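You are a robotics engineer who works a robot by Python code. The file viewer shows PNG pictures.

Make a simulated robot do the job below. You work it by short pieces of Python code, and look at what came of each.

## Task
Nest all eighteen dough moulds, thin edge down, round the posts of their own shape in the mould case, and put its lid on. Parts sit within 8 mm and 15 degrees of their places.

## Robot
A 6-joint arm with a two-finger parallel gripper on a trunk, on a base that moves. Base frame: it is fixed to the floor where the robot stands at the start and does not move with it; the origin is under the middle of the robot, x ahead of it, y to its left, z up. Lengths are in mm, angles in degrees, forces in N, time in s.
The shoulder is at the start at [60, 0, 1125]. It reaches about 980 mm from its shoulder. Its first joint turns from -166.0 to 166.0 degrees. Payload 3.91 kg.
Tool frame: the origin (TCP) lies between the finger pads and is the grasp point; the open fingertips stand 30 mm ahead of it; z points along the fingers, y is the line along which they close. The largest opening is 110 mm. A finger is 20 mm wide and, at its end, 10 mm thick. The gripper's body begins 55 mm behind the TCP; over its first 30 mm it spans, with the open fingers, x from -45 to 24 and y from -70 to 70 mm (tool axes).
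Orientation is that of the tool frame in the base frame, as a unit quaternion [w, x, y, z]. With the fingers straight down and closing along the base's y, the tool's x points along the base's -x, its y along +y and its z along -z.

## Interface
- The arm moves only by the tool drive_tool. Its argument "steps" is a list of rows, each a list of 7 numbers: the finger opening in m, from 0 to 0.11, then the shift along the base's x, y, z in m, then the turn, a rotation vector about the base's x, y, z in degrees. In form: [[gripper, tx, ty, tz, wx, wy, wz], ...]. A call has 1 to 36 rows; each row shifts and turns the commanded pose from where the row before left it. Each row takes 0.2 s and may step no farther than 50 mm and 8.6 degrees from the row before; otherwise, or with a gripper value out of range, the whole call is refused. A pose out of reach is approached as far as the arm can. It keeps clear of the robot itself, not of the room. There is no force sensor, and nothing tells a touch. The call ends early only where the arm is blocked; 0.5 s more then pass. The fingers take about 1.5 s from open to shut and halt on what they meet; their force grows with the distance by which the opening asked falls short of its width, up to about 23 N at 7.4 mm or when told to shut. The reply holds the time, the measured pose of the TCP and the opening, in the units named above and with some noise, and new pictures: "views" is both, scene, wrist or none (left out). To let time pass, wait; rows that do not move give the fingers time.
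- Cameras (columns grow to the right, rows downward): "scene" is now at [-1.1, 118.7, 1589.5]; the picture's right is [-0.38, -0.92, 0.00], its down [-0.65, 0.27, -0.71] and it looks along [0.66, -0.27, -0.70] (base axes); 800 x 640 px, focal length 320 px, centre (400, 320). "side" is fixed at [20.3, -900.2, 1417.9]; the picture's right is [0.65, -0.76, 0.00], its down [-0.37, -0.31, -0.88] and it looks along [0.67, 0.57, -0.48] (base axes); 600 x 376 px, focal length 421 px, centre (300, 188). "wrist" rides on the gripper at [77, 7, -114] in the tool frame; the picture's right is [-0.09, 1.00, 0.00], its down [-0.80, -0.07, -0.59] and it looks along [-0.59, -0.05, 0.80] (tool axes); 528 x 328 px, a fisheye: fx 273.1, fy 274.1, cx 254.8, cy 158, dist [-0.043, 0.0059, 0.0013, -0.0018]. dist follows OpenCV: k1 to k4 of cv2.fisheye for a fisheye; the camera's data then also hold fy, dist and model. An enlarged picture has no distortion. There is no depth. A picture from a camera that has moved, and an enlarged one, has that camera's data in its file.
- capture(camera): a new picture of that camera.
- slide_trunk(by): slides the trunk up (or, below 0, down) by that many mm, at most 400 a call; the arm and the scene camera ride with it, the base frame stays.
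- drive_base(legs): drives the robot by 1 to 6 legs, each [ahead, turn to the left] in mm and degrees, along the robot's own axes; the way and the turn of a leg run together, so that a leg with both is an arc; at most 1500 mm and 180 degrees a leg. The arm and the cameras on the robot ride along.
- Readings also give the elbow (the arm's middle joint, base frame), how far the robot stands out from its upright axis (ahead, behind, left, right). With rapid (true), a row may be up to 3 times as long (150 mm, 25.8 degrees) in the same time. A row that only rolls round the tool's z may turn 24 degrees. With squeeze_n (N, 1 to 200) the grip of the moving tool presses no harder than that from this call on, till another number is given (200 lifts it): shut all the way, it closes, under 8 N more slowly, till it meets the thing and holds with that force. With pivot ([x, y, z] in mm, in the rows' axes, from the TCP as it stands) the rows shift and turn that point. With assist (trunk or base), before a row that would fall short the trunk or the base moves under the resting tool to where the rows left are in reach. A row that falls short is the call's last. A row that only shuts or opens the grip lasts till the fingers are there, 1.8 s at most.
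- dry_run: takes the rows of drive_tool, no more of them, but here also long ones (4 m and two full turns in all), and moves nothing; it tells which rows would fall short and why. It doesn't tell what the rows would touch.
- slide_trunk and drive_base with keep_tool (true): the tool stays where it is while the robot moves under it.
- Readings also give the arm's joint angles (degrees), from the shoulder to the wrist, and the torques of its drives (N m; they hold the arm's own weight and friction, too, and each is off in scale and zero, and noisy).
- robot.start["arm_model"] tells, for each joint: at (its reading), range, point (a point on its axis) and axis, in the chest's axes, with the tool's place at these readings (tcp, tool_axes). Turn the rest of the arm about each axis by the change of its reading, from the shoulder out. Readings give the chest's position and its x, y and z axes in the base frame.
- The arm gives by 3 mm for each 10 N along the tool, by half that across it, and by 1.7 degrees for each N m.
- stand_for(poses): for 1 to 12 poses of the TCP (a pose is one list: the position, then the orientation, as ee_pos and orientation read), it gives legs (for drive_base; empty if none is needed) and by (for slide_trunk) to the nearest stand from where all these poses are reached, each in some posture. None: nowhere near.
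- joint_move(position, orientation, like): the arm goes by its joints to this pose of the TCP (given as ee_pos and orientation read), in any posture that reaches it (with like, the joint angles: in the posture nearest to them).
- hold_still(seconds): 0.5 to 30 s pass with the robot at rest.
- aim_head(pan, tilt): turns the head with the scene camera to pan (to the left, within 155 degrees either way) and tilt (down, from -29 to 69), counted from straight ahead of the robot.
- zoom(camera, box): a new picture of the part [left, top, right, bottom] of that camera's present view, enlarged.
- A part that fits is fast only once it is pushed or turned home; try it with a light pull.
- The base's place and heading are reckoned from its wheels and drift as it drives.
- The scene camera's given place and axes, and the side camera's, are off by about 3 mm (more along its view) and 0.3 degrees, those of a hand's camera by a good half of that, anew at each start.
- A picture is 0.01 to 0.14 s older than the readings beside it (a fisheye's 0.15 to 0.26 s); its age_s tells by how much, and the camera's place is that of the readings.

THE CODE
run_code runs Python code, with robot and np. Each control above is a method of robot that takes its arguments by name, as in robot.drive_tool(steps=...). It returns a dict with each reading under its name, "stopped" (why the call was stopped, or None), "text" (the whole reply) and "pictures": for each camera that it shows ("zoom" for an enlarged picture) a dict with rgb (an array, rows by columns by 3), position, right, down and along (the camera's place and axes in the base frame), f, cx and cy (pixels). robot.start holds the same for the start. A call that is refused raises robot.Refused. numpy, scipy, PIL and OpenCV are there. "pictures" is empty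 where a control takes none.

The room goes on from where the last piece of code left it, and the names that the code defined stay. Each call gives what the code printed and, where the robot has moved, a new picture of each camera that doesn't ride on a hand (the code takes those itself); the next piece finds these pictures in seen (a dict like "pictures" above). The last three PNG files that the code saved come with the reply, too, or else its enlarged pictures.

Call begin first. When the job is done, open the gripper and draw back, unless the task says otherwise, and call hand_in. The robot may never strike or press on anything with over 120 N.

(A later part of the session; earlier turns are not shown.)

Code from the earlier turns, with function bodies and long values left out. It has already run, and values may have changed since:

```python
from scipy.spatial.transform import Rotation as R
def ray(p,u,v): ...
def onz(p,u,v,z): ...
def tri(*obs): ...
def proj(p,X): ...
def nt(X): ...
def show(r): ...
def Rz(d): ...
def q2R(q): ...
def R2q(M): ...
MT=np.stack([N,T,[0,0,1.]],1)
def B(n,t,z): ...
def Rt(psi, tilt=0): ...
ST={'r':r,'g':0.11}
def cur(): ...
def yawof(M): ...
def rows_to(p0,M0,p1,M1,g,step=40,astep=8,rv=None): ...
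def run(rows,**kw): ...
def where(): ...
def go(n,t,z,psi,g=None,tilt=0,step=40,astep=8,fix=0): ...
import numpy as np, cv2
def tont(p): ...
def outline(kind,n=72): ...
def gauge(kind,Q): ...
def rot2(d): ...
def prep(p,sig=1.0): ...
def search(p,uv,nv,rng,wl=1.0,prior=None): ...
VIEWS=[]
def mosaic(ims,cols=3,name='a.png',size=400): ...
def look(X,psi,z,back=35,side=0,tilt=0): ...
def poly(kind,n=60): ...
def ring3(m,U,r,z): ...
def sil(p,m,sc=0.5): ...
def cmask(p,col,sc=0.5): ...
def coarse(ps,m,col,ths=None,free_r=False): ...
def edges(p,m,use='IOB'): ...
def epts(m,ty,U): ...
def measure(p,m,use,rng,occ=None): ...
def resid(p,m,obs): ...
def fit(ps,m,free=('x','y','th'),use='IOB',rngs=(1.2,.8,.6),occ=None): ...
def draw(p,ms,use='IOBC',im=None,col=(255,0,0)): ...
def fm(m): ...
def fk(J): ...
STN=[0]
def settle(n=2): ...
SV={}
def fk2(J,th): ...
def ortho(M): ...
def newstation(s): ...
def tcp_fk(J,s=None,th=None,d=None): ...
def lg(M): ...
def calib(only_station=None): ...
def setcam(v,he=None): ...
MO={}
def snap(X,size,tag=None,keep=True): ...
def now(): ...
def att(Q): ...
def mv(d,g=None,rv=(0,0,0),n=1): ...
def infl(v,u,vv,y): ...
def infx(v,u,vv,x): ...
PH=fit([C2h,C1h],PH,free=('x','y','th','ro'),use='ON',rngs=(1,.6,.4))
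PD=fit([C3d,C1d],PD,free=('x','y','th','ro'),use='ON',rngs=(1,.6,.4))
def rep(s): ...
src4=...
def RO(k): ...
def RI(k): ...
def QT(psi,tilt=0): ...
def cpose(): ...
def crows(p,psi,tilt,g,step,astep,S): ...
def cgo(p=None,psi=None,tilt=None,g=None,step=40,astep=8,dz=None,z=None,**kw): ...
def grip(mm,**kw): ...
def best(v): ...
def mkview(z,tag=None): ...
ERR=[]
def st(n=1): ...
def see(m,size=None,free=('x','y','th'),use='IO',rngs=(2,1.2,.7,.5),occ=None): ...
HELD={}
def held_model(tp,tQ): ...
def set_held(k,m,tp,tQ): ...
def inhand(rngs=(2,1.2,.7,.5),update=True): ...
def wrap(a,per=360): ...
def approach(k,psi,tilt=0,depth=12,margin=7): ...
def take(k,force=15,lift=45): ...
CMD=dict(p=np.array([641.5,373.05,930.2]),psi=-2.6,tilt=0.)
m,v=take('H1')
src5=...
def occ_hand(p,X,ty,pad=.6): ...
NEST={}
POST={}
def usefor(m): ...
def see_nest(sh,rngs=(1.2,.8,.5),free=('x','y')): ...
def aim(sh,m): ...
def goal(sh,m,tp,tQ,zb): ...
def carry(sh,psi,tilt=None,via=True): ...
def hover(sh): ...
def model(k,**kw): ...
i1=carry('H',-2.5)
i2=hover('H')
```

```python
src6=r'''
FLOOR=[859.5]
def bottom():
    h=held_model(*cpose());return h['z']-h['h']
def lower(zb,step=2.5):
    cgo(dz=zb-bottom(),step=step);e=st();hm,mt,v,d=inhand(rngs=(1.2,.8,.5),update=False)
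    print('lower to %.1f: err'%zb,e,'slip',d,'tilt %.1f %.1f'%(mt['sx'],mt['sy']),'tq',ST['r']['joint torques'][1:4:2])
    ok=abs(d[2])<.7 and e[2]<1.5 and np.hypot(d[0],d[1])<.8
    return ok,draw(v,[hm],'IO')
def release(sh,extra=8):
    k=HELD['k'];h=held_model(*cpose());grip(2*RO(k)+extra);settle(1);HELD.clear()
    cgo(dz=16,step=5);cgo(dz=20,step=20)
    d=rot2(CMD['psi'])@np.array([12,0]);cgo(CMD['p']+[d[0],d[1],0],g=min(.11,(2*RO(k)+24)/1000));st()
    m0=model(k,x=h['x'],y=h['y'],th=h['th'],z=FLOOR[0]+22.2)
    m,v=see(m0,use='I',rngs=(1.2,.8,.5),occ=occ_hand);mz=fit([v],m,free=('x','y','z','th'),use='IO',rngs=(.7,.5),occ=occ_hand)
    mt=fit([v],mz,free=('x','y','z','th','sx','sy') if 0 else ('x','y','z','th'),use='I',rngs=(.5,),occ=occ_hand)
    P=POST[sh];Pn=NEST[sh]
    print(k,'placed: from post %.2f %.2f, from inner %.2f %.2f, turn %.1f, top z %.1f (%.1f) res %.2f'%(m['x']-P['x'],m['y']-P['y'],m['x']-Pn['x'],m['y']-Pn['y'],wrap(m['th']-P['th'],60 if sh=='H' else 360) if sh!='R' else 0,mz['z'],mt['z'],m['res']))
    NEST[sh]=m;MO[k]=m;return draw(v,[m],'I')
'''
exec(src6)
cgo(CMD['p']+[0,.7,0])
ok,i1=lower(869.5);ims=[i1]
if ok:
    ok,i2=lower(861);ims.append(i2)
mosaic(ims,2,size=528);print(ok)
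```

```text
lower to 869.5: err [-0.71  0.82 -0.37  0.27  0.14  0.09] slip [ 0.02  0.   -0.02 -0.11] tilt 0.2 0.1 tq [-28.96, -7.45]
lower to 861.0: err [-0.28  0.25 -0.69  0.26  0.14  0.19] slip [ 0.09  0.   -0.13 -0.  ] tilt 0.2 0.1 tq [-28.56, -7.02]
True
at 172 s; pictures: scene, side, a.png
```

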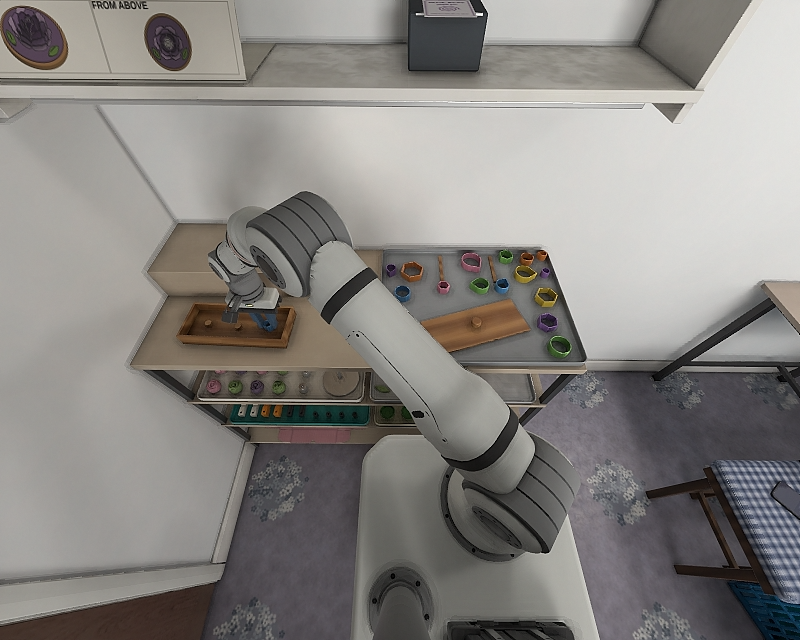

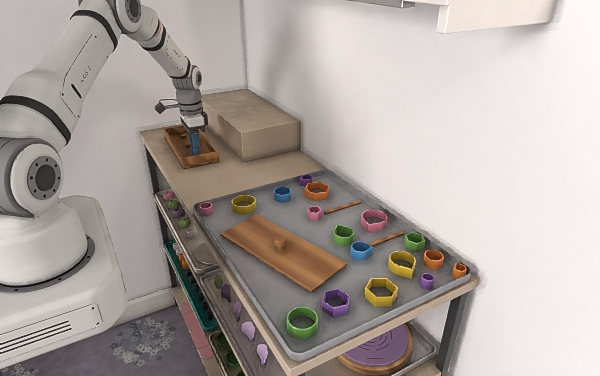

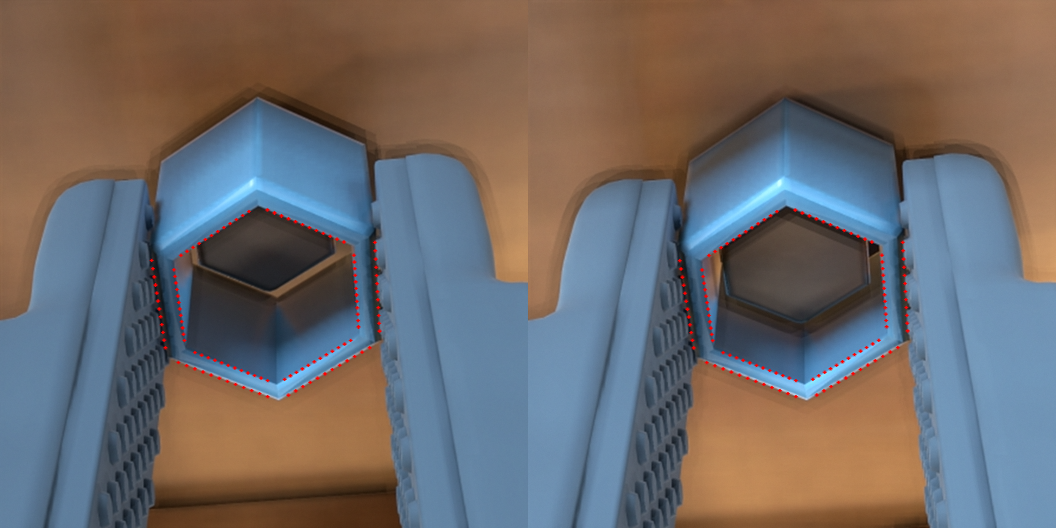

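```python
i1=release('H')
print(fm(MO['H2']))
v=approach('H2',MO['H2']['th']);i2=draw(v,[MO['H2']])
m,v=take('H2');i3=draw(v,[m])
mosaic([i1,i2,i3],3,size=500)
```

```text
H1 placed: from post 1.59 -0.36, from inner 1.59 -0.36, turn 0.3, top z 884.0 (883.6) res 0.11
k=H x=783.80 y=-102.02 z=877.40 th=26.30 ro=15.40 ri=13.13 h=22.20 dib=1.30 res=0.04 n=108
H2 seen shift [-0.01 -0.17 -0.08] res 0.04 n 120
H2 err at grasp [-1.08  1.22  0.44 -0.18  0.2  -0.15] opening 30.7 width 30.8 in-hand c [-0.34 -1.52 18.79] moved [ 0.15 -0.44 -0.48 -0.24] res 0.11 tilt -0.8 0.2
at 186 s; pictures: scene, side, a.png
```

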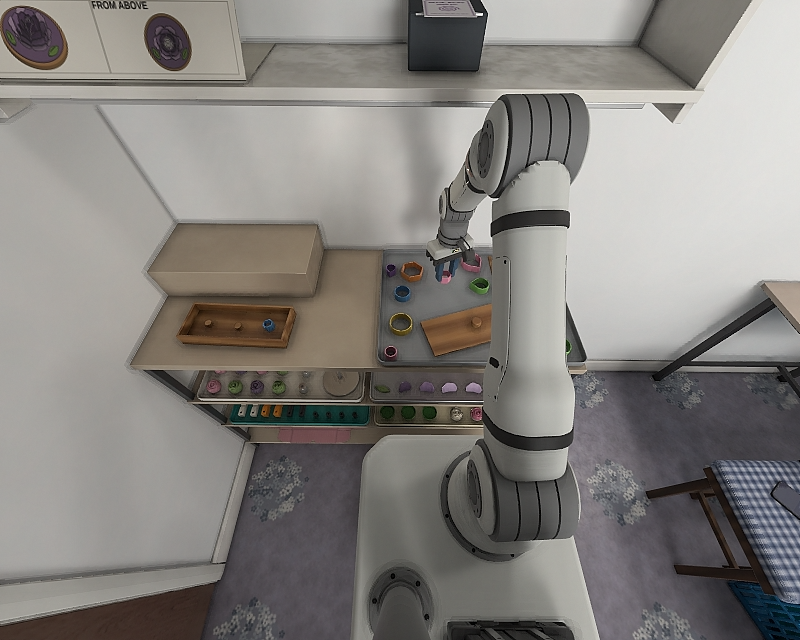

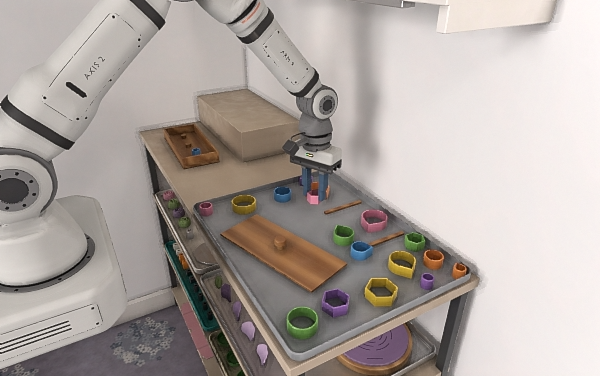

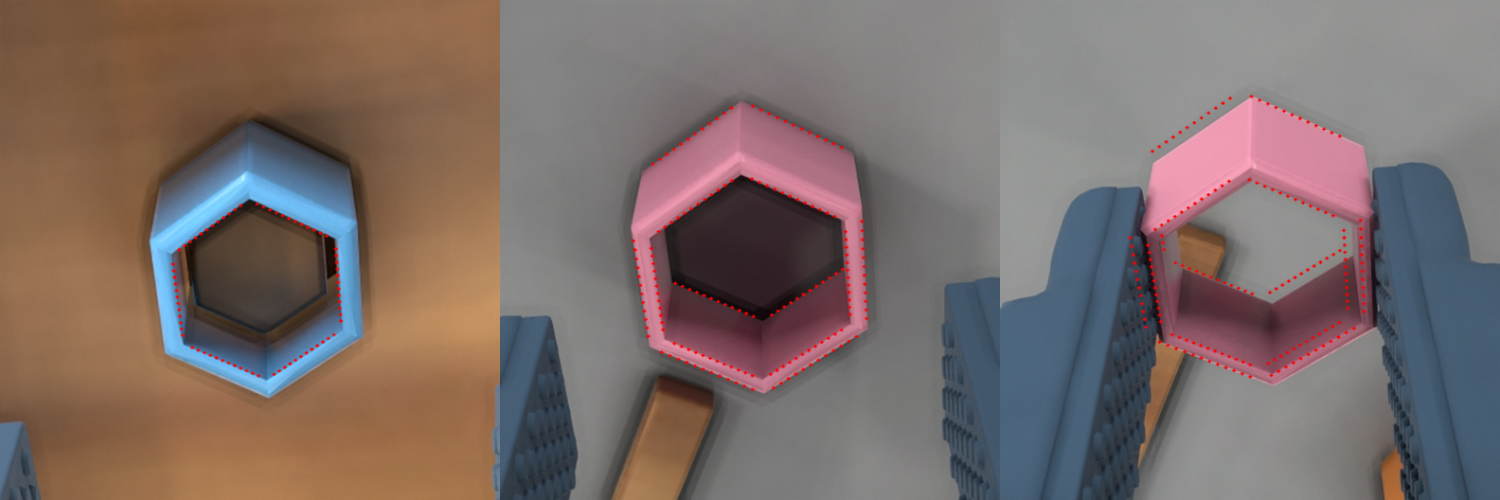

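```python
src7=r'''
def grid(p,m,use,occ=None,rng=2.5,step=.25):
    lab=prep(p)
    if 'gx' not in p:
        l=cv2.GaussianBlur(lab,(0,0),.8);p['gx']=cv2.Sobel(l,cv2.CV_32F,1,0,ksize=3)/8;p['gy']=cv2.Sobel(l,cv2.CV_32F,0,1,ksize=3)/8
    Xs=[];Ns=[]
    for ty,U,Nn in edges(p,m,use):
        X=epts(m,ty,U);tv=proj(p,epts(m,ty,U+1e-3*np.c_[-Nn[:,1],Nn[:,0]]))-proj(p,X);tv/=np.linalg.norm(tv,axis=1)[:,None]
        s=~occ(p,X,ty) if occ else np.ones(len(X),bool);Xs.append(X[s]);Ns.append(np.c_[tv[:,1],-tv[:,0]][s])
    X=np.vstack(Xs);Nv=np.vstack(Ns);uv=proj(p,X);Jx=proj(p,X+[1,0,0])-uv;Jy=proj(p,X+[0,1,0])-uv
    a=np.arange(-rng,rng+1e-6,step);DX,DY=[g.ravel() for g in np.meshgrid(a,a)]
    U=(uv[None]+DX[:,None,None]*Jx[None]+DY[:,None,None]*Jy[None]-.5).astype(np.float32)
    gx=cv2.remap(p['gx'],U[...,0],U[...,1],cv2.INTER_LINEAR);gy=cv2.remap(p['gy'],U[...,0],U[...,1],cv2.INTER_LINEAR)
    G=np.linalg.norm(gx*Nv[None,:,0,None]+gy*Nv[None,:,1,None],axis=2)
    sc=np.sqrt(G).mean(1)*(1-.04*(DX**2+DY**2)/rng**2);i=sc.argmax()
    return dict(m,x=m['x']+float(DX[i]),y=m['y']+float(DY[i]))
def see(m,size=None,free=('x','y','th'),use='IO',rngs=(.7,.5,.4),occ=None,guse='IOBC',rng=2.5):
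    v=snap([m['x'],m['y'],m['z']-5],size or 2.9*m['ro']+22,keep=False)
    return fit([v],grid(v,m,guse,occ,rng),free=free,use=use,rngs=rngs[-3:],occ=occ),v
def inhand(rngs=None,update=True):
    w=setcam(mkview(ST['w']));m0=held_model(w['tp'],w['tM'])
    m,v=see(m0,free=('x','y','th'),use='IO',rngs=(.8,.6,.5))
    m=fit([v],m,free=('x','y','z','th'),use='IO',rngs=(.6,.4))
    mt=fit([v],m,free=('x','y','z','th','sx','sy'),use='IOB',rngs=(.8,.6,.4))
    d=np.array([m[a]-m0[a] for a in('x','y','z','th')])
    if update: set_held(HELD['k'],m,v['tp'],v['tM'])
    return m,mt,v,d
def usefor(m): return 'ON' if m['ro']<9 else 'IO'
def see_nest(sh,rngs=None,free=('x','y'),rng=1.5):
    m0=NEST[sh]
    v=snap([m0['x'],m0['y'],m0['z']],2.9*m0['ro']+30,keep=False)
    m=fit([v],grid(v,m0,'ONB' if m0['ro']<9 else 'IOB',occ_hand,rng),free=free,use=usefor(m0),rngs=(.6,.5,.4),occ=occ_hand)
    return m,v
'''
exec(src7)
FLOOR[0]=861.5
CMD['p']+=np.array([-.4,.5,0])
POST['H'].update(x=639.0,y=373.9,ro=8.1);NEST['H'].update(x=639.1,y=373.83,z=883.7)
HELD['c'][1]=.2
m,mt,v,d=inhand();print(HELD['c'],d,m['res'],mt['sx'],mt['sy'])
i0=draw(v,[m])
i1=carry('H',-2.5);i2=hover('H')
mosaic([i0,i1,i2],3,size=500)
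```

```text
[-1.4   0.21 19.01] [ 0.95  0.48 -0.23  0.08] 0.10821890138245216 -0.10220174375243088 0.09766682168384144
carry: err [ 0.97 -0.27  0.49  0.08  0.23  0.04] in-hand moved [-0.19 -0.13  0.46 -0.03] tilt -0.1 0.2 | nest shift -0.50 0.35 res 0.05 n 116
hover: err [ 0.7  -0.82 -1.02  0.07  0.22  0.04] in-hand moved [-0.11  0.05  0.25 -0.14] | nest shift -1.54 0.32 res 0.12 n 54 correction [-0.76  0.32  0.78] 0.13
at 194 s; pictures: scene, side, a.png
```

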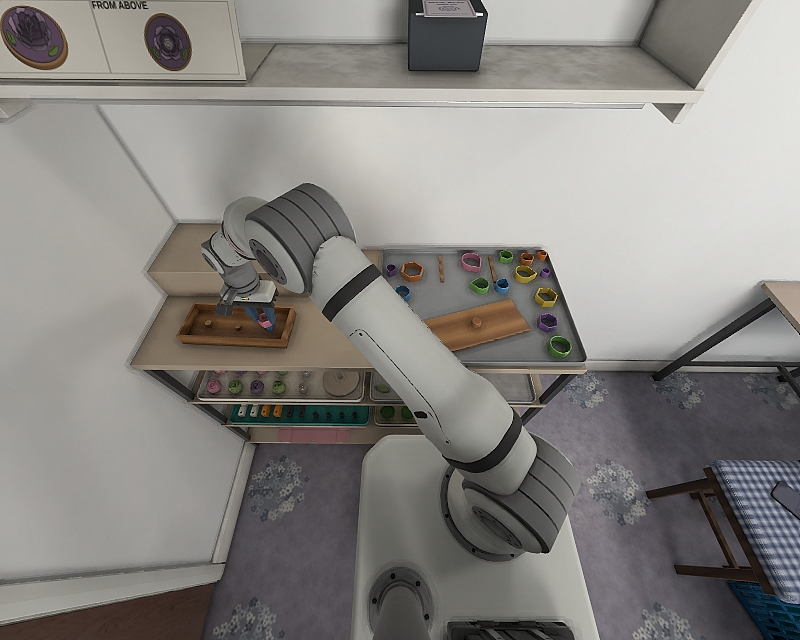

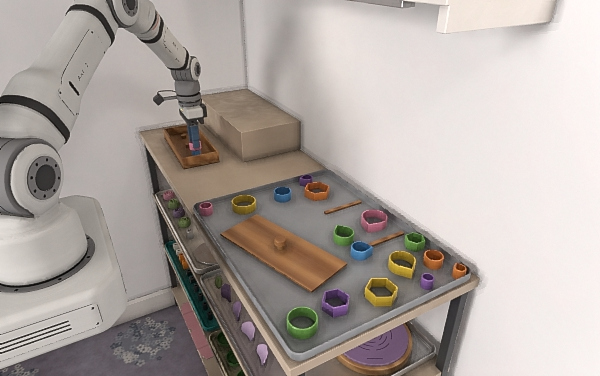

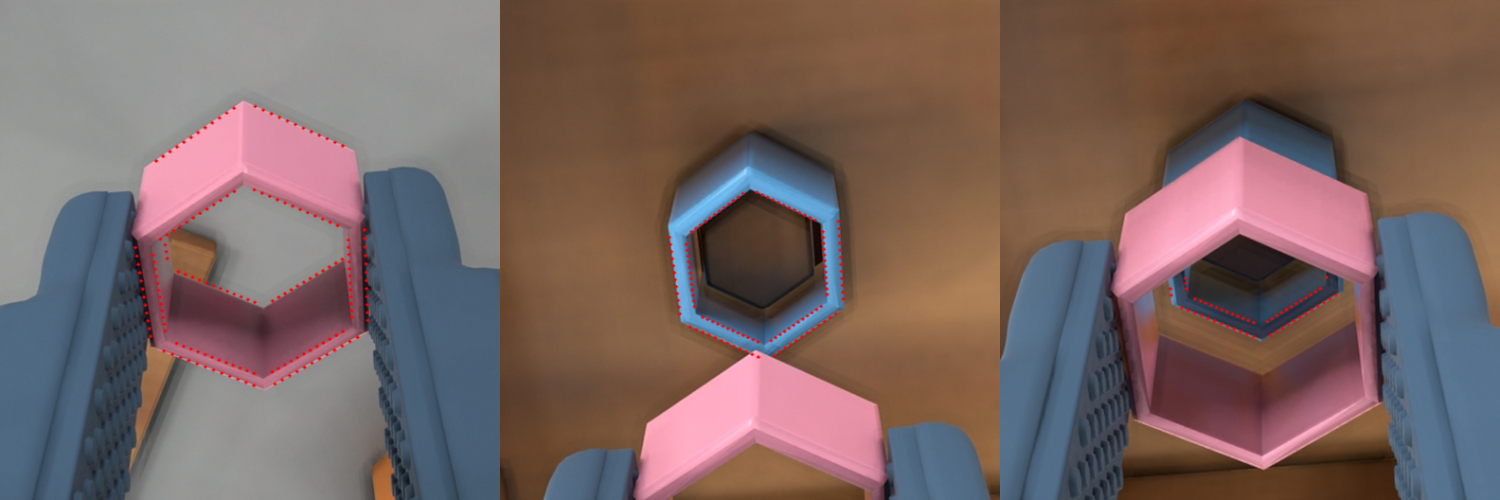

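```python
print(np.mean(ERR,0),np.std(ERR,0))
def best(v):
    p,Q=tcp_fk(v['J'],v.get('stn',0))
    if 'cp' in v: return np.array([.5,.5,.35])*p+np.array([.2,.2,.15])*v['ee']+np.array([.3,.3,.5])*v['cp'],Q
    return .78*p+.22*v['ee'],Q
def insert(sh,f=.7):
    c=ST['corr'].copy();c[2]=0
    if np.linalg.norm(c)>.25: cgo(CMD['p']+f*c)
    top=NEST[sh]['z'];ims=[]
    for zb in ([top-2.5,top-7] if NEST[sh]['ro']>9 else [top-3])+[FLOOR[0]+.6]:
        ok,im=lower(zb)
        if not ok: print('NOT OK');return False,im
    return True,im
ok,i1=insert('H');ims=[i1]
if ok: ims.append(release('H'))
mosaic(ims,2,size=528)
```

```text
[-0.09  0.19  0.08  0.13  0.18  0.01] [0.63 0.63 0.56 0.18 0.06 0.11]
lower to 881.2: err [-0.41 -0.14  0.17  0.19  0.21  0.08] slip [-0.02 -0.    0.02 -0.08] tilt 0.2 0.1 tq [-28.86, -7.55]
lower to 876.7: err [-0.67 -0.06  0.41  0.11  0.27  0.07] slip [-0.02  0.    0.03 -0.06] tilt 0.1 0.2 tq [-28.97, -7.45]
lower to 862.1: err [-0.81 -0.16 -0.04  0.03  0.33  0.07] slip [-0.09 -0.02  0.14 -0.02] tilt 0.0 0.3 tq [-29.16, -7.38]
H2 placed: from post -1.55 1.03, from inner -1.65 1.10, turn -0.2, top z 883.4 (883.1) res 0.05
at 203 s; pictures: scene, side, a.png
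```

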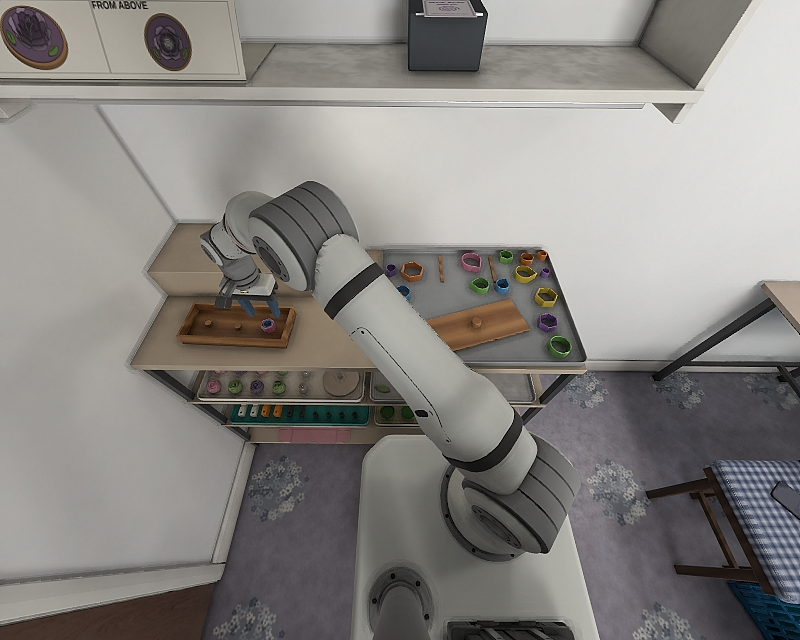

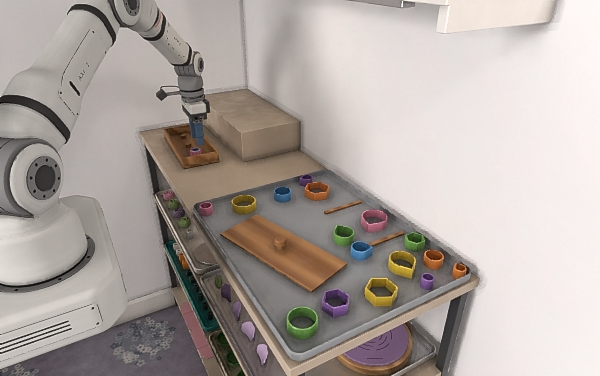

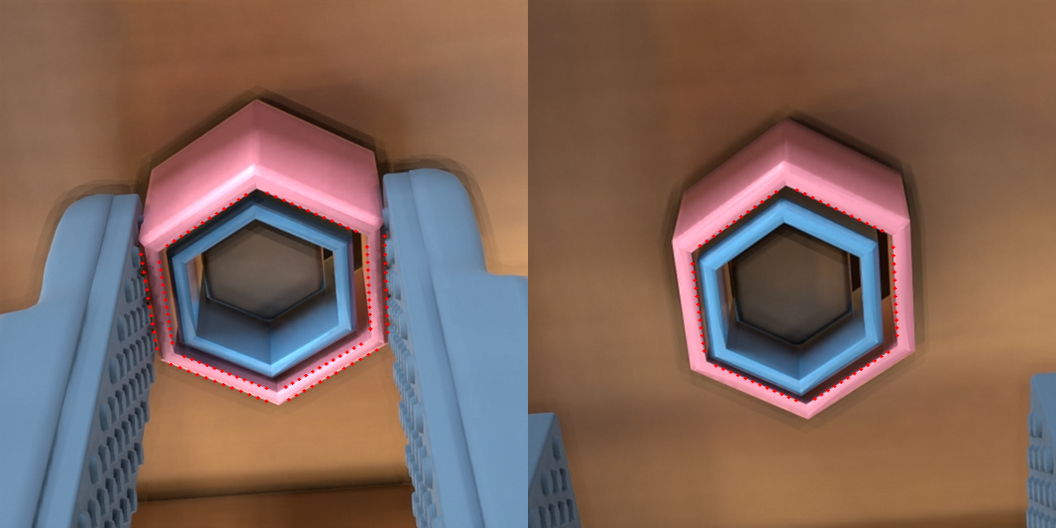

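```python
src8=r'''
PLACED={'H':['H1','H2'],'D':[],'R':[]}
def release(sh,extra=8):
    k=HELD['k'];h=held_model(*cpose());grip(2*RO(k)+extra);settle(1);HELD.clear()
    cgo(dz=16,step=5);cgo(dz=20,step=20)
    d=rot2(CMD['psi'])@np.array([12,0]);cgo(CMD['p']+[d[0],d[1],0],g=min(.11,(2*RO(k)+24)/1000));st()
    m0=model(k,x=h['x'],y=h['y'],th=h['th'],z=FLOOR[0]+22.0)
    m,v=see(m0,use='IO',occ=occ_hand,guse='IOB',rng=2);mz=fit([v],m,free=('x','y','z','th'),use='IO',rngs=(.6,.4),occ=occ_hand)
    ms=[m];q=m
    for j in PLACED[sh][::-1]:
        q=model(j,x=q['x'],y=q['y'],th=q['th'],z=m['z']);q=fit([v],grid(v,q,'IO',occ_hand,1.4),use='I',rngs=(.5,.4),occ=occ_hand);ms.append(q)
    PLACED[sh].append(k);P=POST[sh];P.update(x=ms[-1]['x'],y=ms[-1]['y'])
    print(k,'placed at %.1f %.1f top z %.1f res %.2f; offsets from innermost (x,y,turn):'%(m['x'],m['y'],mz['z'],m['res']),[(round(q['x']-P['x'],1),round(q['y']-P['y'],1),round(wrap(q['th']-P['th'],60 if sh=='H' else 360),1) if sh!='R' else 0) for q in ms[::-1]])
    NEST[sh]=m;MO[k]=m;return draw(v,ms,'I')
'''
exec(src8)
POST['H'].update(x=NEST['H']['x']+.2,y=NEST['H']['y']-.6);NEST['H']['z']=883.5
cgo(z=962);cgo([660,100,962])
v=approach('H3',MO['H3']['th'],tilt=-15);i1=draw(v,[MO['H3']]);where()
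mosaic([i1,ST['w']['rgb'],robot.zoom(camera='side',box=[330,100,500,290])['pictures']['zoom']['rgb']],3,size=528)
```

```text
H3 seen shift [-0.87  0.49  0.05] res 0.08 n 120
ntz [ 900.06 -310.43  931.8 ] yaw -1.1 toolz [ 0.25 -0.   -0.97] open 51.8 J [np.float64(16.3), np.float64(52.6), np.float64(0.0), np.float64(77.2), np.float64(6.8), np.float64(36.3), np.float64(-19.9)] elbow [ 551.93 -226.09 1336.  ]
at 210 s; pictures: scene, side, a.png
```

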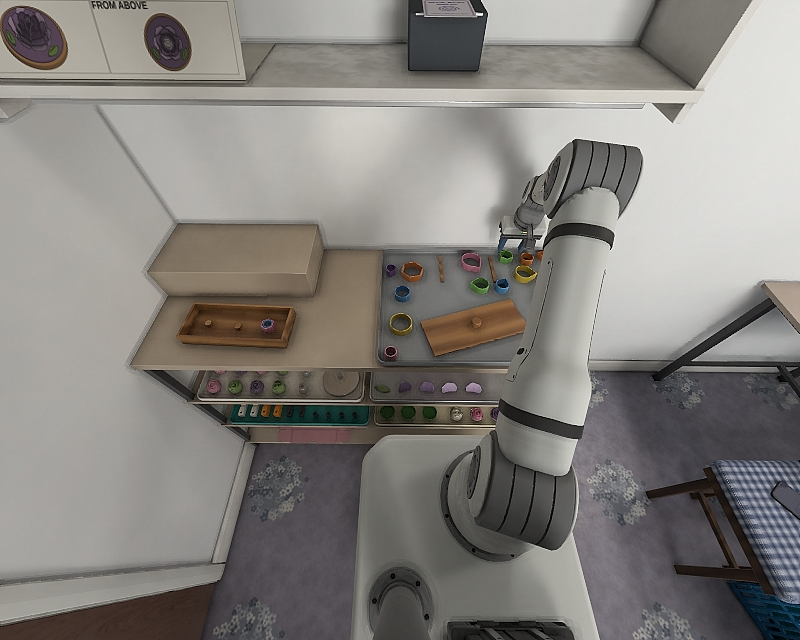

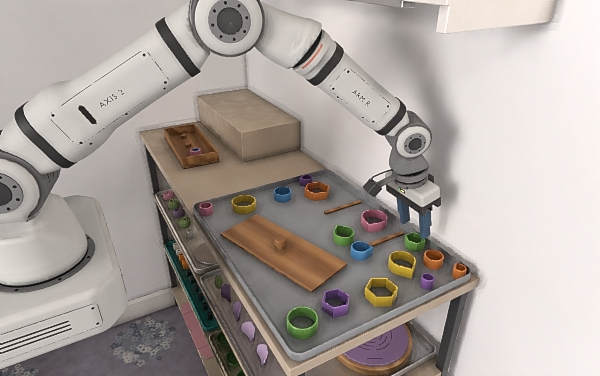

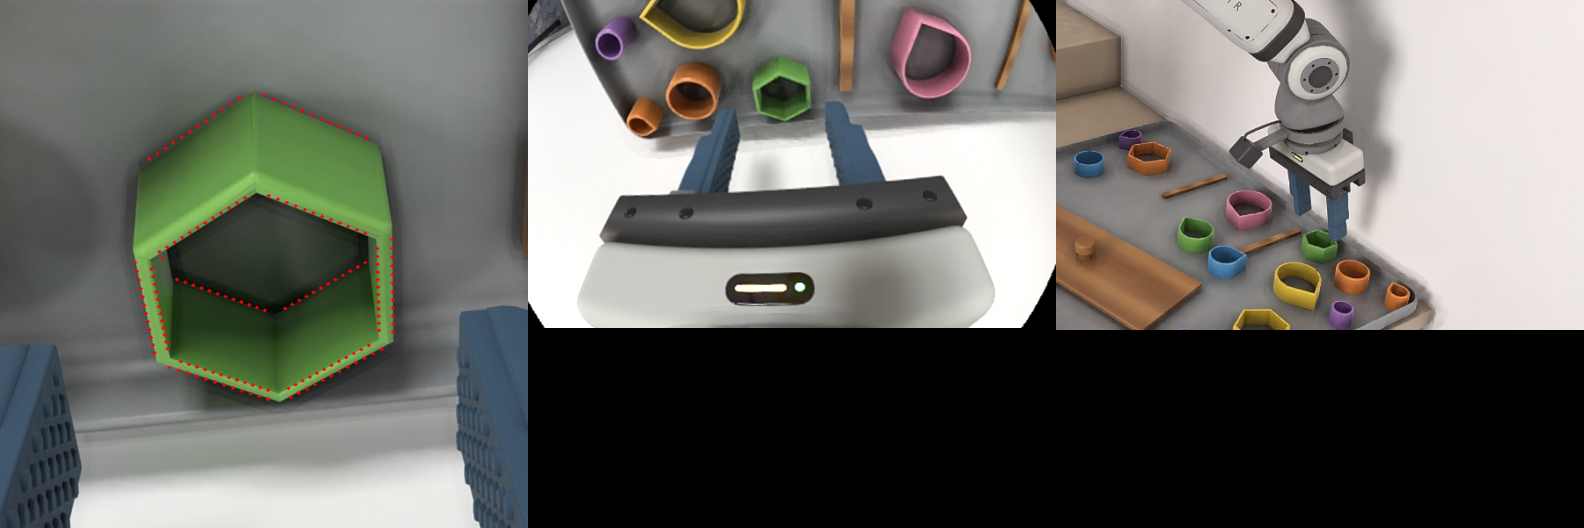

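```python
src9=r'''
def take(k,force=15,lift=45):
    cgo(ST['tgt']-ST['tz']*20,step=20);cgo(ST['tgt'],step=7);e=st()
    w=setcam(mkview(ST['w']));set_held(k,MO[k],w['tp'],w['tM']);HELD['c'][1]=.2
    o=grip(0,squeeze_n=force);settle(1);o=ST['r']['opening']
    cgo(dz=8,step=4);cgo(dz=lift-8,step=20);st()
    m,mt,v,d=inhand()
    print(k,'err at grasp',e,'opening',o,'width %.1f'%(2*RO(k)),'in-hand c',HELD['c'],'moved',d,'res %.2f'%m['res'],'tilt %.1f %.1f'%(mt['sx'],mt['sy']))
    return m,v
'''
exec(src9)
m,v=take('H3');i0=draw(v,[m])
cgo(CMD['p']+[-60,0,22])
i1=carry('H',-2.5);i2=hover('H')
mosaic([i0,i1,i2],3,size=500)
```

```text
H3 err at grasp [ 0.1  -1.38  0.17  0.31  0.37 -0.11] opening 37.4 width 38.0 in-hand c [-0.48  0.19 18.62] moved [ 0.59 -0.02 -0.42 -0.39] res 0.06 tilt -0.1 -0.5
carry: err [-1.34  0.37  0.41  0.23  0.24  0.1 ] in-hand moved [ 0.66 -0.1  -0.5  -0.16] tilt -0.2 0.0 | nest shift 0.00 0.11 res 0.07 n 120
hover: err [-0.35 -1.11  0.88  0.21  0.27  0.04] in-hand moved [-0.05 -0.    0.09 -0.02] | nest shift -0.61 0.35 res 0.10 n 38 correction [-1.21  1.29 -0.32] 0.08
at 225 s; pictures: scene, side, a.png
```

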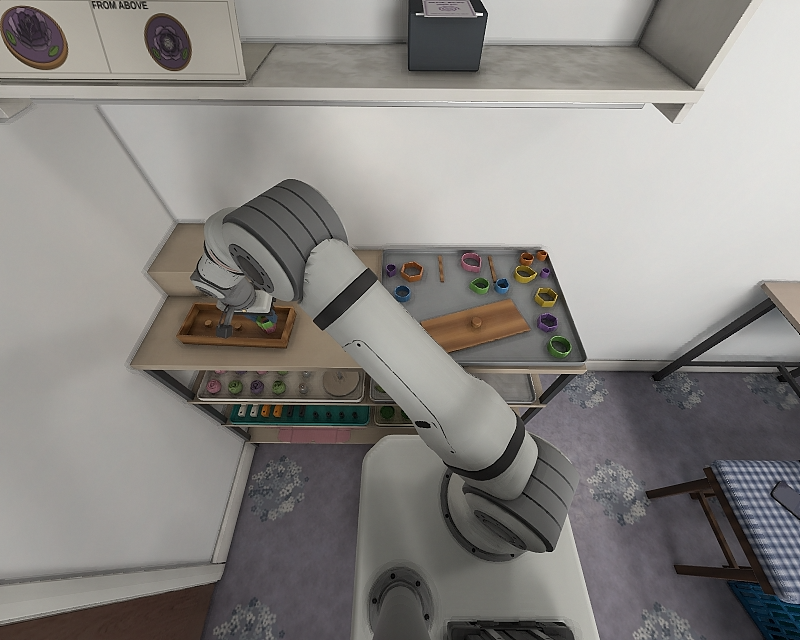

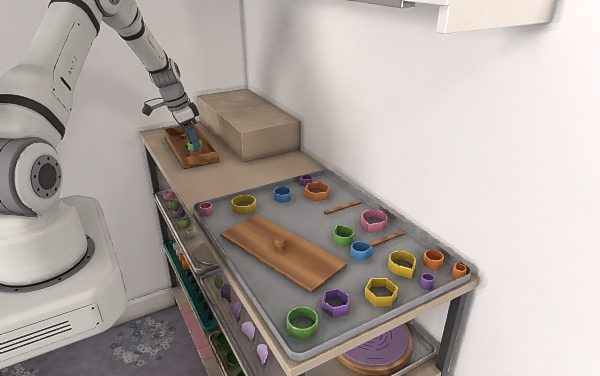

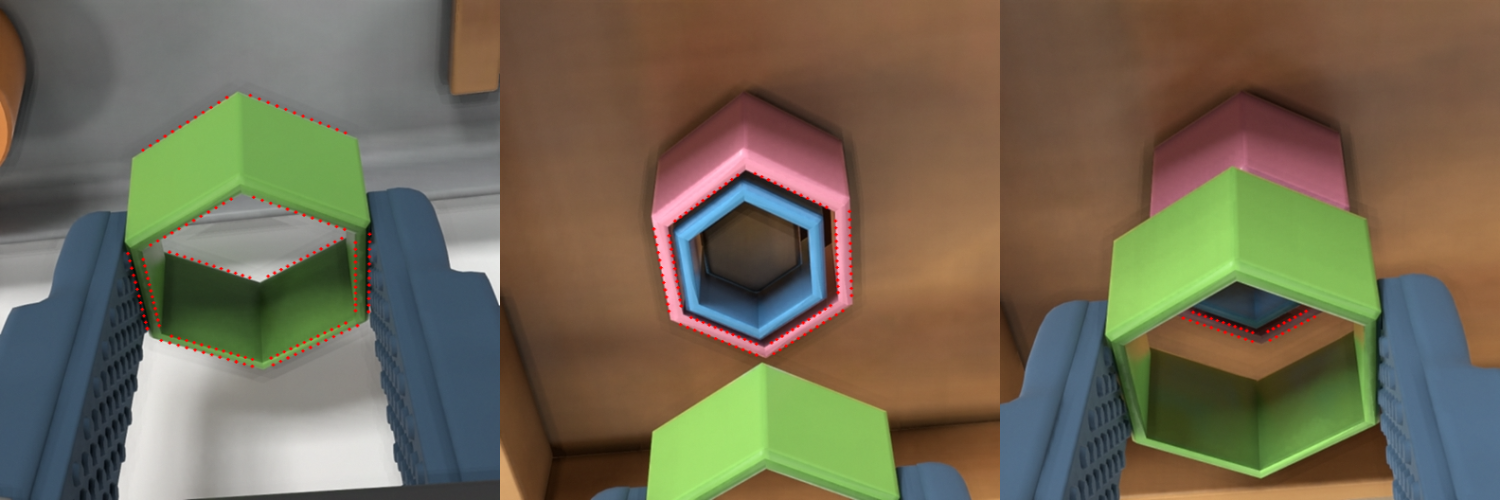

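```python
def servo(sh,tol=.55,n=4):
    for i in range(n):
        im=hover(sh);c=ST['corr'].copy();c[2]=0
        if ST['m2']['n']<12 or ST['m2']['res']>.25: print('weak view');return False,im
        if np.linalg.norm(c)<tol: return True,im
        if np.linalg.norm(c)>3: return False,im
        cgo(CMD['p']+.8*c)
    ST['corr']=np.zeros(3)
    return np.linalg.norm(c)<1,im
c=ST['corr'].copy();c[2]=0;cgo(CMD['p']+.8*c)
ok,i0=servo('H');ims=[i0]
if ok:
    ok,i1=insert('H');ims.append(i1)
    if ok: ims.append(release('H'))
mosaic(ims,3,size=500)
```

```text
hover: err [-0.65 -0.61  0.5   0.17  0.31  0.02] in-hand moved [ 0.03  0.   -0.03  0.02] | nest shift -0.73 0.02 res 0.10 n 42 correction [-0.16 -0.39 -0.09] 0.08
lower to 881.0: err [-0.57  0.09  0.4   0.18  0.28  0.06] slip [-0.03 -0.01  0.04  0.02] tilt -0.1 0.0 tq [-27.98, -7.18]
lower to 876.5: err [-0.39  0.21  0.97  0.09  0.29  0.08] slip [-0.06  0.01  0.06  0.03] tilt -0.2 0.0 tq [-27.92, -7.14]
lower to 862.1: err [-0.47  0.43  0.9   0.18  0.28  0.05] slip [-0.08 -0.03  0.05  0.02] tilt -0.1 -0.0 tq [-28.06, -7.03]
H3 placed at 636.1 375.8 top z 882.4 res 0.09; offsets from innermost (x,y,turn): [(0.0, 0.0, 0.0), (-0.4, 0.7, -0.3), (-0.6, 1.3, 0.1)]
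at 236 s; pictures: scene, side, a.png
```

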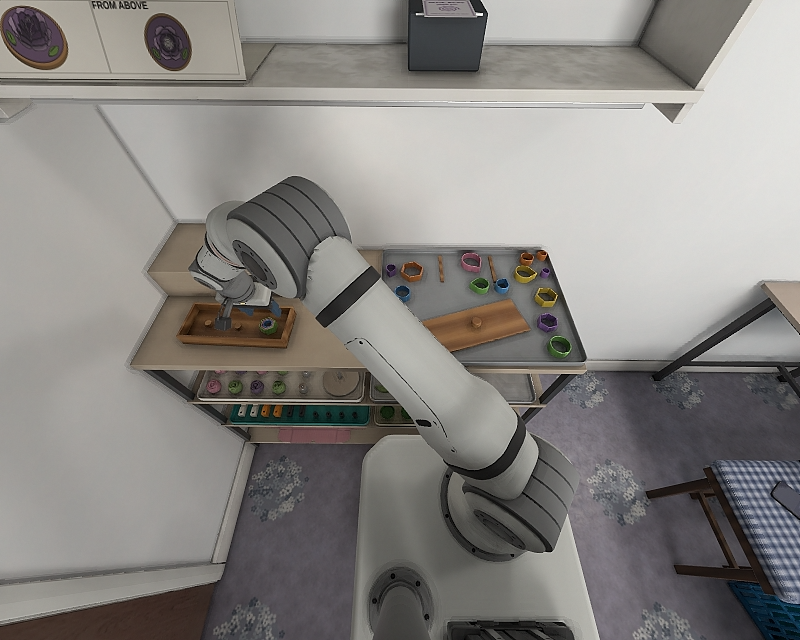

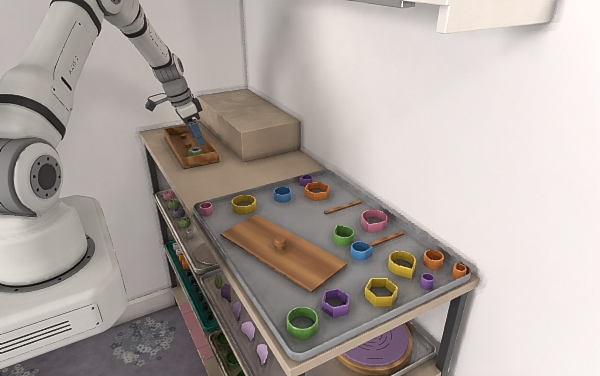

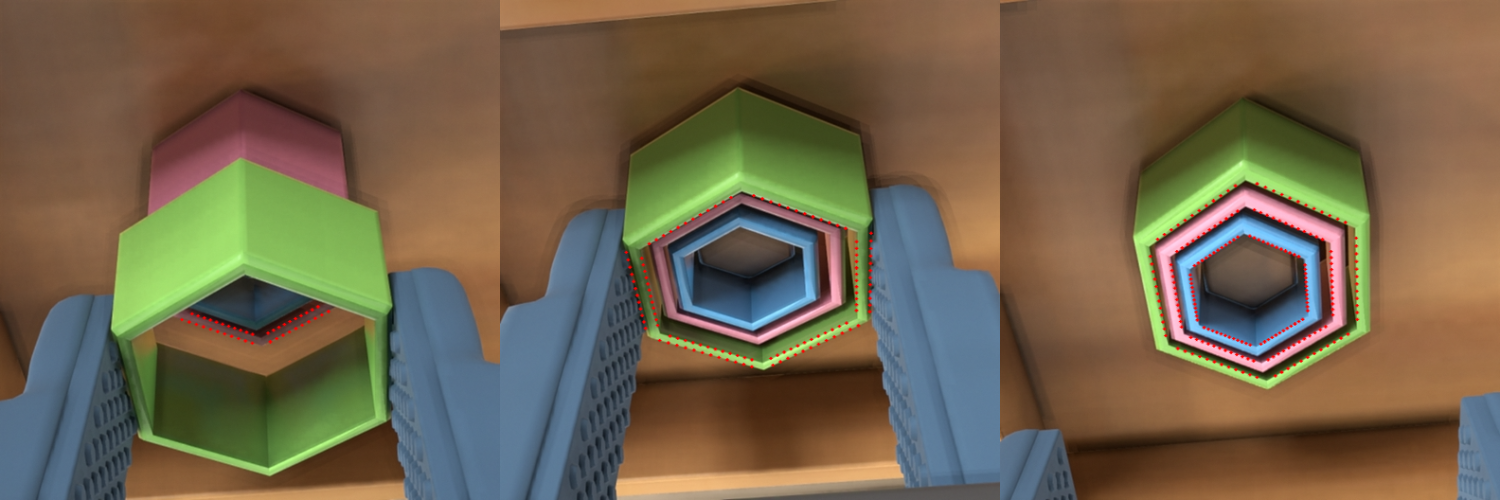

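```python
src10=r'''
def shift_nest(sh,m2):
    dx,dy=m2['x']-NEST[sh]['x'],m2['y']-NEST[sh]['y']
    NEST[sh]=dict(NEST[sh],x=m2['x'],y=m2['y']);POST[sh]=dict(POST[sh],x=POST[sh]['x']+dx,y=POST[sh]['y']+dy)
def carry(sh,psi,tilt=None,via=True):
    tilt=CMD['tilt'] if tilt is None else tilt
    m=NEST[sh];cgo(z=max(CMD['p'][2],962));z=CMD['p'][2]
    Q=QT(psi,tilt);h=held_model(np.zeros(3),Q)
    if sh!='R':
        psi+=wrap(aim(sh,m)[1]-h['th'],60 if sh=='H' else 360);Q=QT(psi,tilt);h=held_model(np.zeros(3),Q)
    off=rot2(psi)@np.array([min(50,m['ro']+h['ro']-4),0])
    p=np.array([m['x']-h['x']+off[0],m['y']-h['y']+off[1],902+22.2-h['z']])
    if via and CMD['p'][1]<150:
        cgo([min(680,max(CMD['p'][0],620)),150,z],psi,tilt)
    cgo([p[0],p[1],z],psi,tilt);cgo(p,step=20);e=st()
    hm,mt,v0,d=inhand()
    m2,v=see_nest(sh,rng=2.5)
    print('carry: psi %.1f err'%psi,e,'in-hand moved',d,'tilt %.1f %.1f'%(mt['sx'],mt['sy']),'| nest shift %.2f %.2f res %.2f n %d'%(m2['x']-m['x'],m2['y']-m['y'],m2['res'],m2['n']))
    shift_nest(sh,m2)
    g,dth=goal(sh,m2,v['tp'],v['tM'],m['z']+3)
    cgo([g[0],g[1],CMD['p'][2]],CMD['psi']+dth,step=15);cgo(g,step=8)
    return draw(v,[m2],usefor(m))
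def insert(sh,f=.7):
    c=ST['corr'].copy();c[2]=0
    if np.linalg.norm(c)>.25: cgo(CMD['p']+f*c)
    top=NEST[sh]['z'];big=NEST[sh]['ro']>9
    for i,zb in enumerate(([top-2.5,top-10] if big else [top-3])+[FLOOR[0]+.6]):
        ok,im=lower(zb)
        if not ok: print('NOT OK');return False,im
        if big and i<2:
            m2,v=see_nest(sh);g,dth=goal(sh,m2,v['tp'],v['tM'],zb);c=g-CMD['p'];c[2]=0
            print('   recentre',c,'res %.2f n %d'%(m2['res'],m2['n']))
            if .3<np.linalg.norm(c)<1.6 and m2['n']>20 and m2['res']<.15: cgo(CMD['p']+.6*c)
    return True,im
def fetch(k,psi,tilt=0,**kw):
    cgo(z=max(CMD['p'][2],962))
    if CMD['p'][1]>200: cgo([650,150,CMD['p'][2]])
    v=approach(k,psi,tilt,**kw);i0=draw(v,[MO[k]])
    if MO[k]['res']>.15: raise RuntimeError('poor fit')
    m,v=take(k)
    if abs(ST['r']['opening']-2*RO(k))>1.5 or m['res']>.2: mosaic([i0,draw(v,[m])],2,size=500);raise RuntimeError('odd grip')
    return [i0,draw(v,[m])]
def put(psi,tilt=None):
    sh=HELD['k'][0];ims=[carry(sh,psi,tilt)]
    ok,i=servo(sh);ims.append(i)
    if ok:
        ok,i=insert(sh);ims.append(i)
        if ok: ims.append(release(sh))
    ST['ok']=ok;return ims
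'''
exec(src10)
shift_nest('H',dict(x=NEST['H']['x']+1,y=NEST['H']['y']))
ims=fetch('H4',wrap(MO['H4']['th'],60));ims+=put(-2.5)
mosaic(ims,3,size=400)
```

```text
H4 seen shift [ 0.18 -0.24 -0.14] res 0.06 n 120
H4 err at grasp [-0.35 -0.27  0.17  0.41  0.24 -0.14] opening 44.7 width 45.2 in-hand c [-0.44  0.2  18.9 ] moved [ 0.12 -0.02 -0.81  0.16] res 0.05 tilt -0.0 0.1
carry: psi -2.7 err [-0.71 -0.31  0.63  0.2   0.35  0.08] in-hand moved [-1.28 -0.3  -0.6  -0.45] tilt -2.3 -1.0 | nest shift -0.08 -0.45 res 0.07 n 108
hover: err [-0.71 -0.04  0.68  0.2   0.21  0.24] in-hand moved [-0.05 -0.06  0.24  0.04] | nest shift -0.67 0.01 res 0.17 n 73 correction [-0.71 -0.12 -0.26] -0.19
hover: err [-0.14  0.06  0.68  0.2   0.21  0.24] in-hand moved [ 0.01  0.01  0.02 -0.07] | nest shift -0.78 -0.08 res 0.15 n 75 correction [-0.66 -0.19 -0.28] -0.13
hover: err [-0.26  0.31  0.58  0.27  0.15  0.24] in-hand moved [ 0.1   0.   -0.09  0.13] | nest shift -0.34 -0.12 res 0.16 n 80 correction [ 0.23 -0.31 -0.14] -0.26
lower to 881.0: err [-0.02  1.01  0.09  0.19  0.21  0.24] slip [-0.06 -0.24 -1.46 -0.32] tilt 0.2 0.4 tq [-29.0, -7.61]
NOT OK
at 261 s; pictures: scene, side, a.png
```

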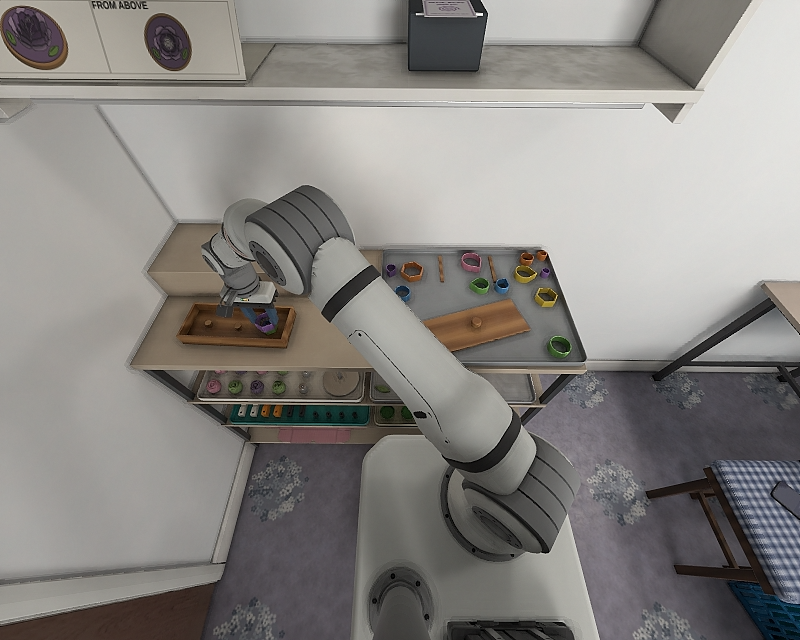

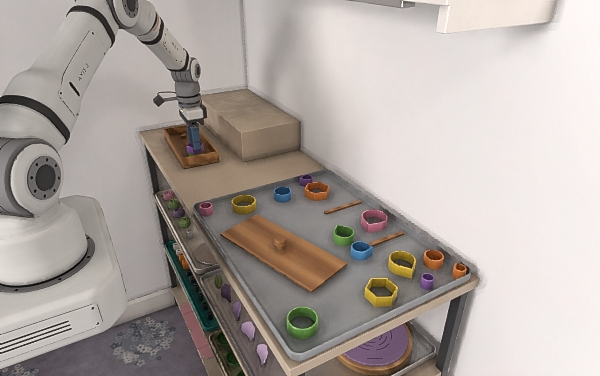

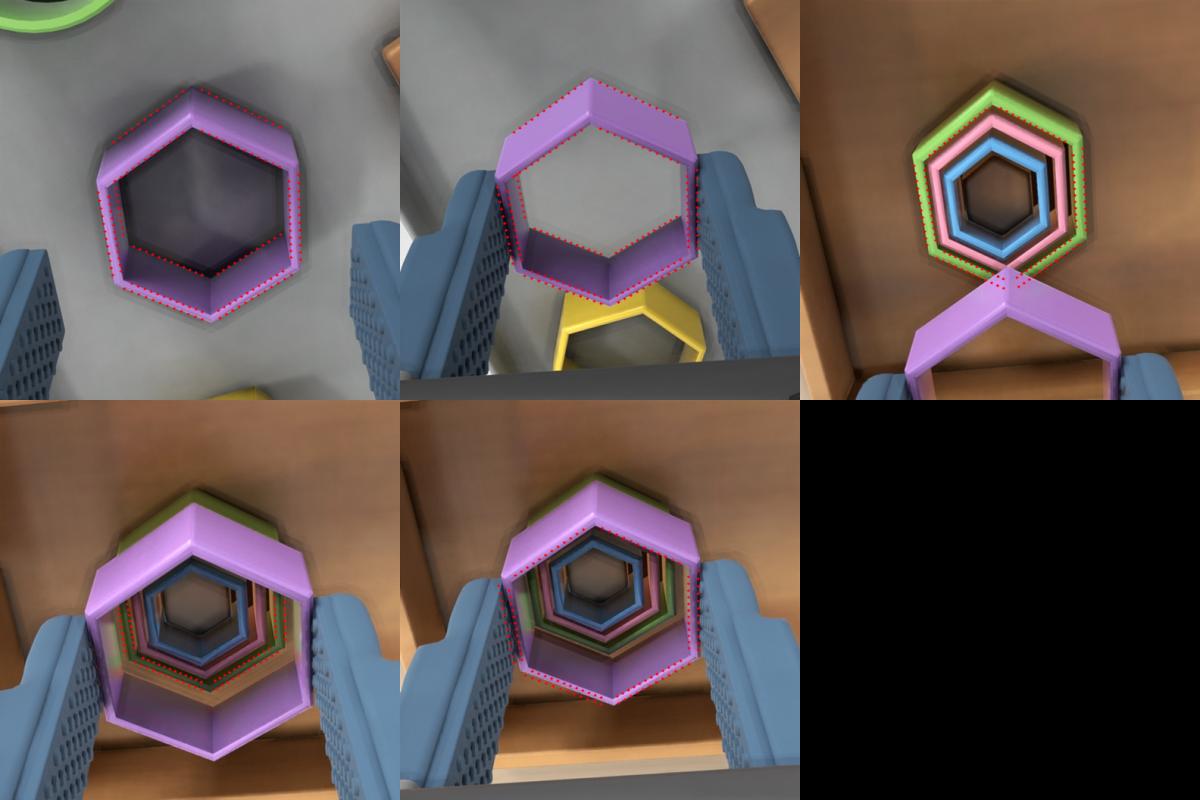

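```python
src11=r'''
_edges0=globals().get('_edges0',edges)
def edges(p,m,use='IOB'):
    out=_edges0(p,m,use.replace('j',''))
    if 'j' in use:
        U,Nn=outline(m['k']);cam=rot2(-m['th'])@(p['position'][:2]-[m['x'],m['y']]);cz=p['position'][2]
        Q=U*m['ri'];d=cam-Q;fi=(d*Nn).sum(1)/np.linalg.norm(np.c_[d,np.full(len(d),cz-m['z'])],axis=1)
        f=m['h']/(cz-m['z']);s=(fi>0.02)&(gauge(m['k'],Q-d*f)<m['ri']-.3)
        if s.any(): out.append(('I',U[s],Nn[s]))
    return out
def occ_fing(p,X,ty):
    Xt=(X-p['tp'])@p['tM'];return (np.abs(Xt[:,1])>p['open']/2-2.5)&(Xt[:,0]<13)&(ty!='I')
def inhand(rngs=None,update=True):
    w=setcam(mkview(ST['w']));m0=held_model(w['tp'],w['tM'])
    v=snap([m0['x'],m0['y'],m0['z']-5],2.9*m0['ro']+22,keep=False)
    m=grid(v,m0,'jOBC',occ_fing,2.5)
    m=fit([v],m,free=('x','y','z','th'),use='jOBC',rngs=(.9,.6,.4),occ=occ_fing)
    mt=fit([v],m,free=('x','y','z','th','sx','sy'),use='jOBC',rngs=(.7,.5,.4),occ=occ_fing)
    d=np.array([m[a]-m0[a] for a in('x','y','z','th')])
    if update: set_held(HELD['k'],m,v['tp'],v['tM'])
    return m,mt,v,d
'''
exec(src11)
print(HELD['c']);HELD['c']=np.array([-.44,.2,18.9])
m,mt,v,d=inhand();print(HELD['c'],d,fm(m),fm(mt))
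m2,v2=see_nest('H');print(fm(m2),goal('H',m2,v2['tp'],v2['tM'],881)[0]-CMD['p'])
mosaic([draw(v,[m],'jOBC'),draw(v2,[m2],'IO')],2,size=750)
```

```text
[ 0.76 -0.2  19.33]
[-0.34  0.25 22.89] [-0.11  0.06 -3.99 -0.04] k=H x=637.97 y=375.90 z=899.69 th=57.72 ro=22.60 ri=20.33 h=22.20 dib=1.30 sx=-0.17 sy=-0.10 res=0.12 n=91 k=H x=637.95 y=375.86 z=899.79 th=57.80 ro=22.60 ri=20.33 h=22.20 dib=1.30 sx=0.16 sy=0.06 res=0.10 n=91
k=H x=636.67 y=374.96 z=883.50 th=-2.42 ro=19.00 ri=16.73 h=22.20 dib=1.30 res=0.12 n=69 [-1.16 -1.23  3.51]
at 261 s; pictures: a.png
```

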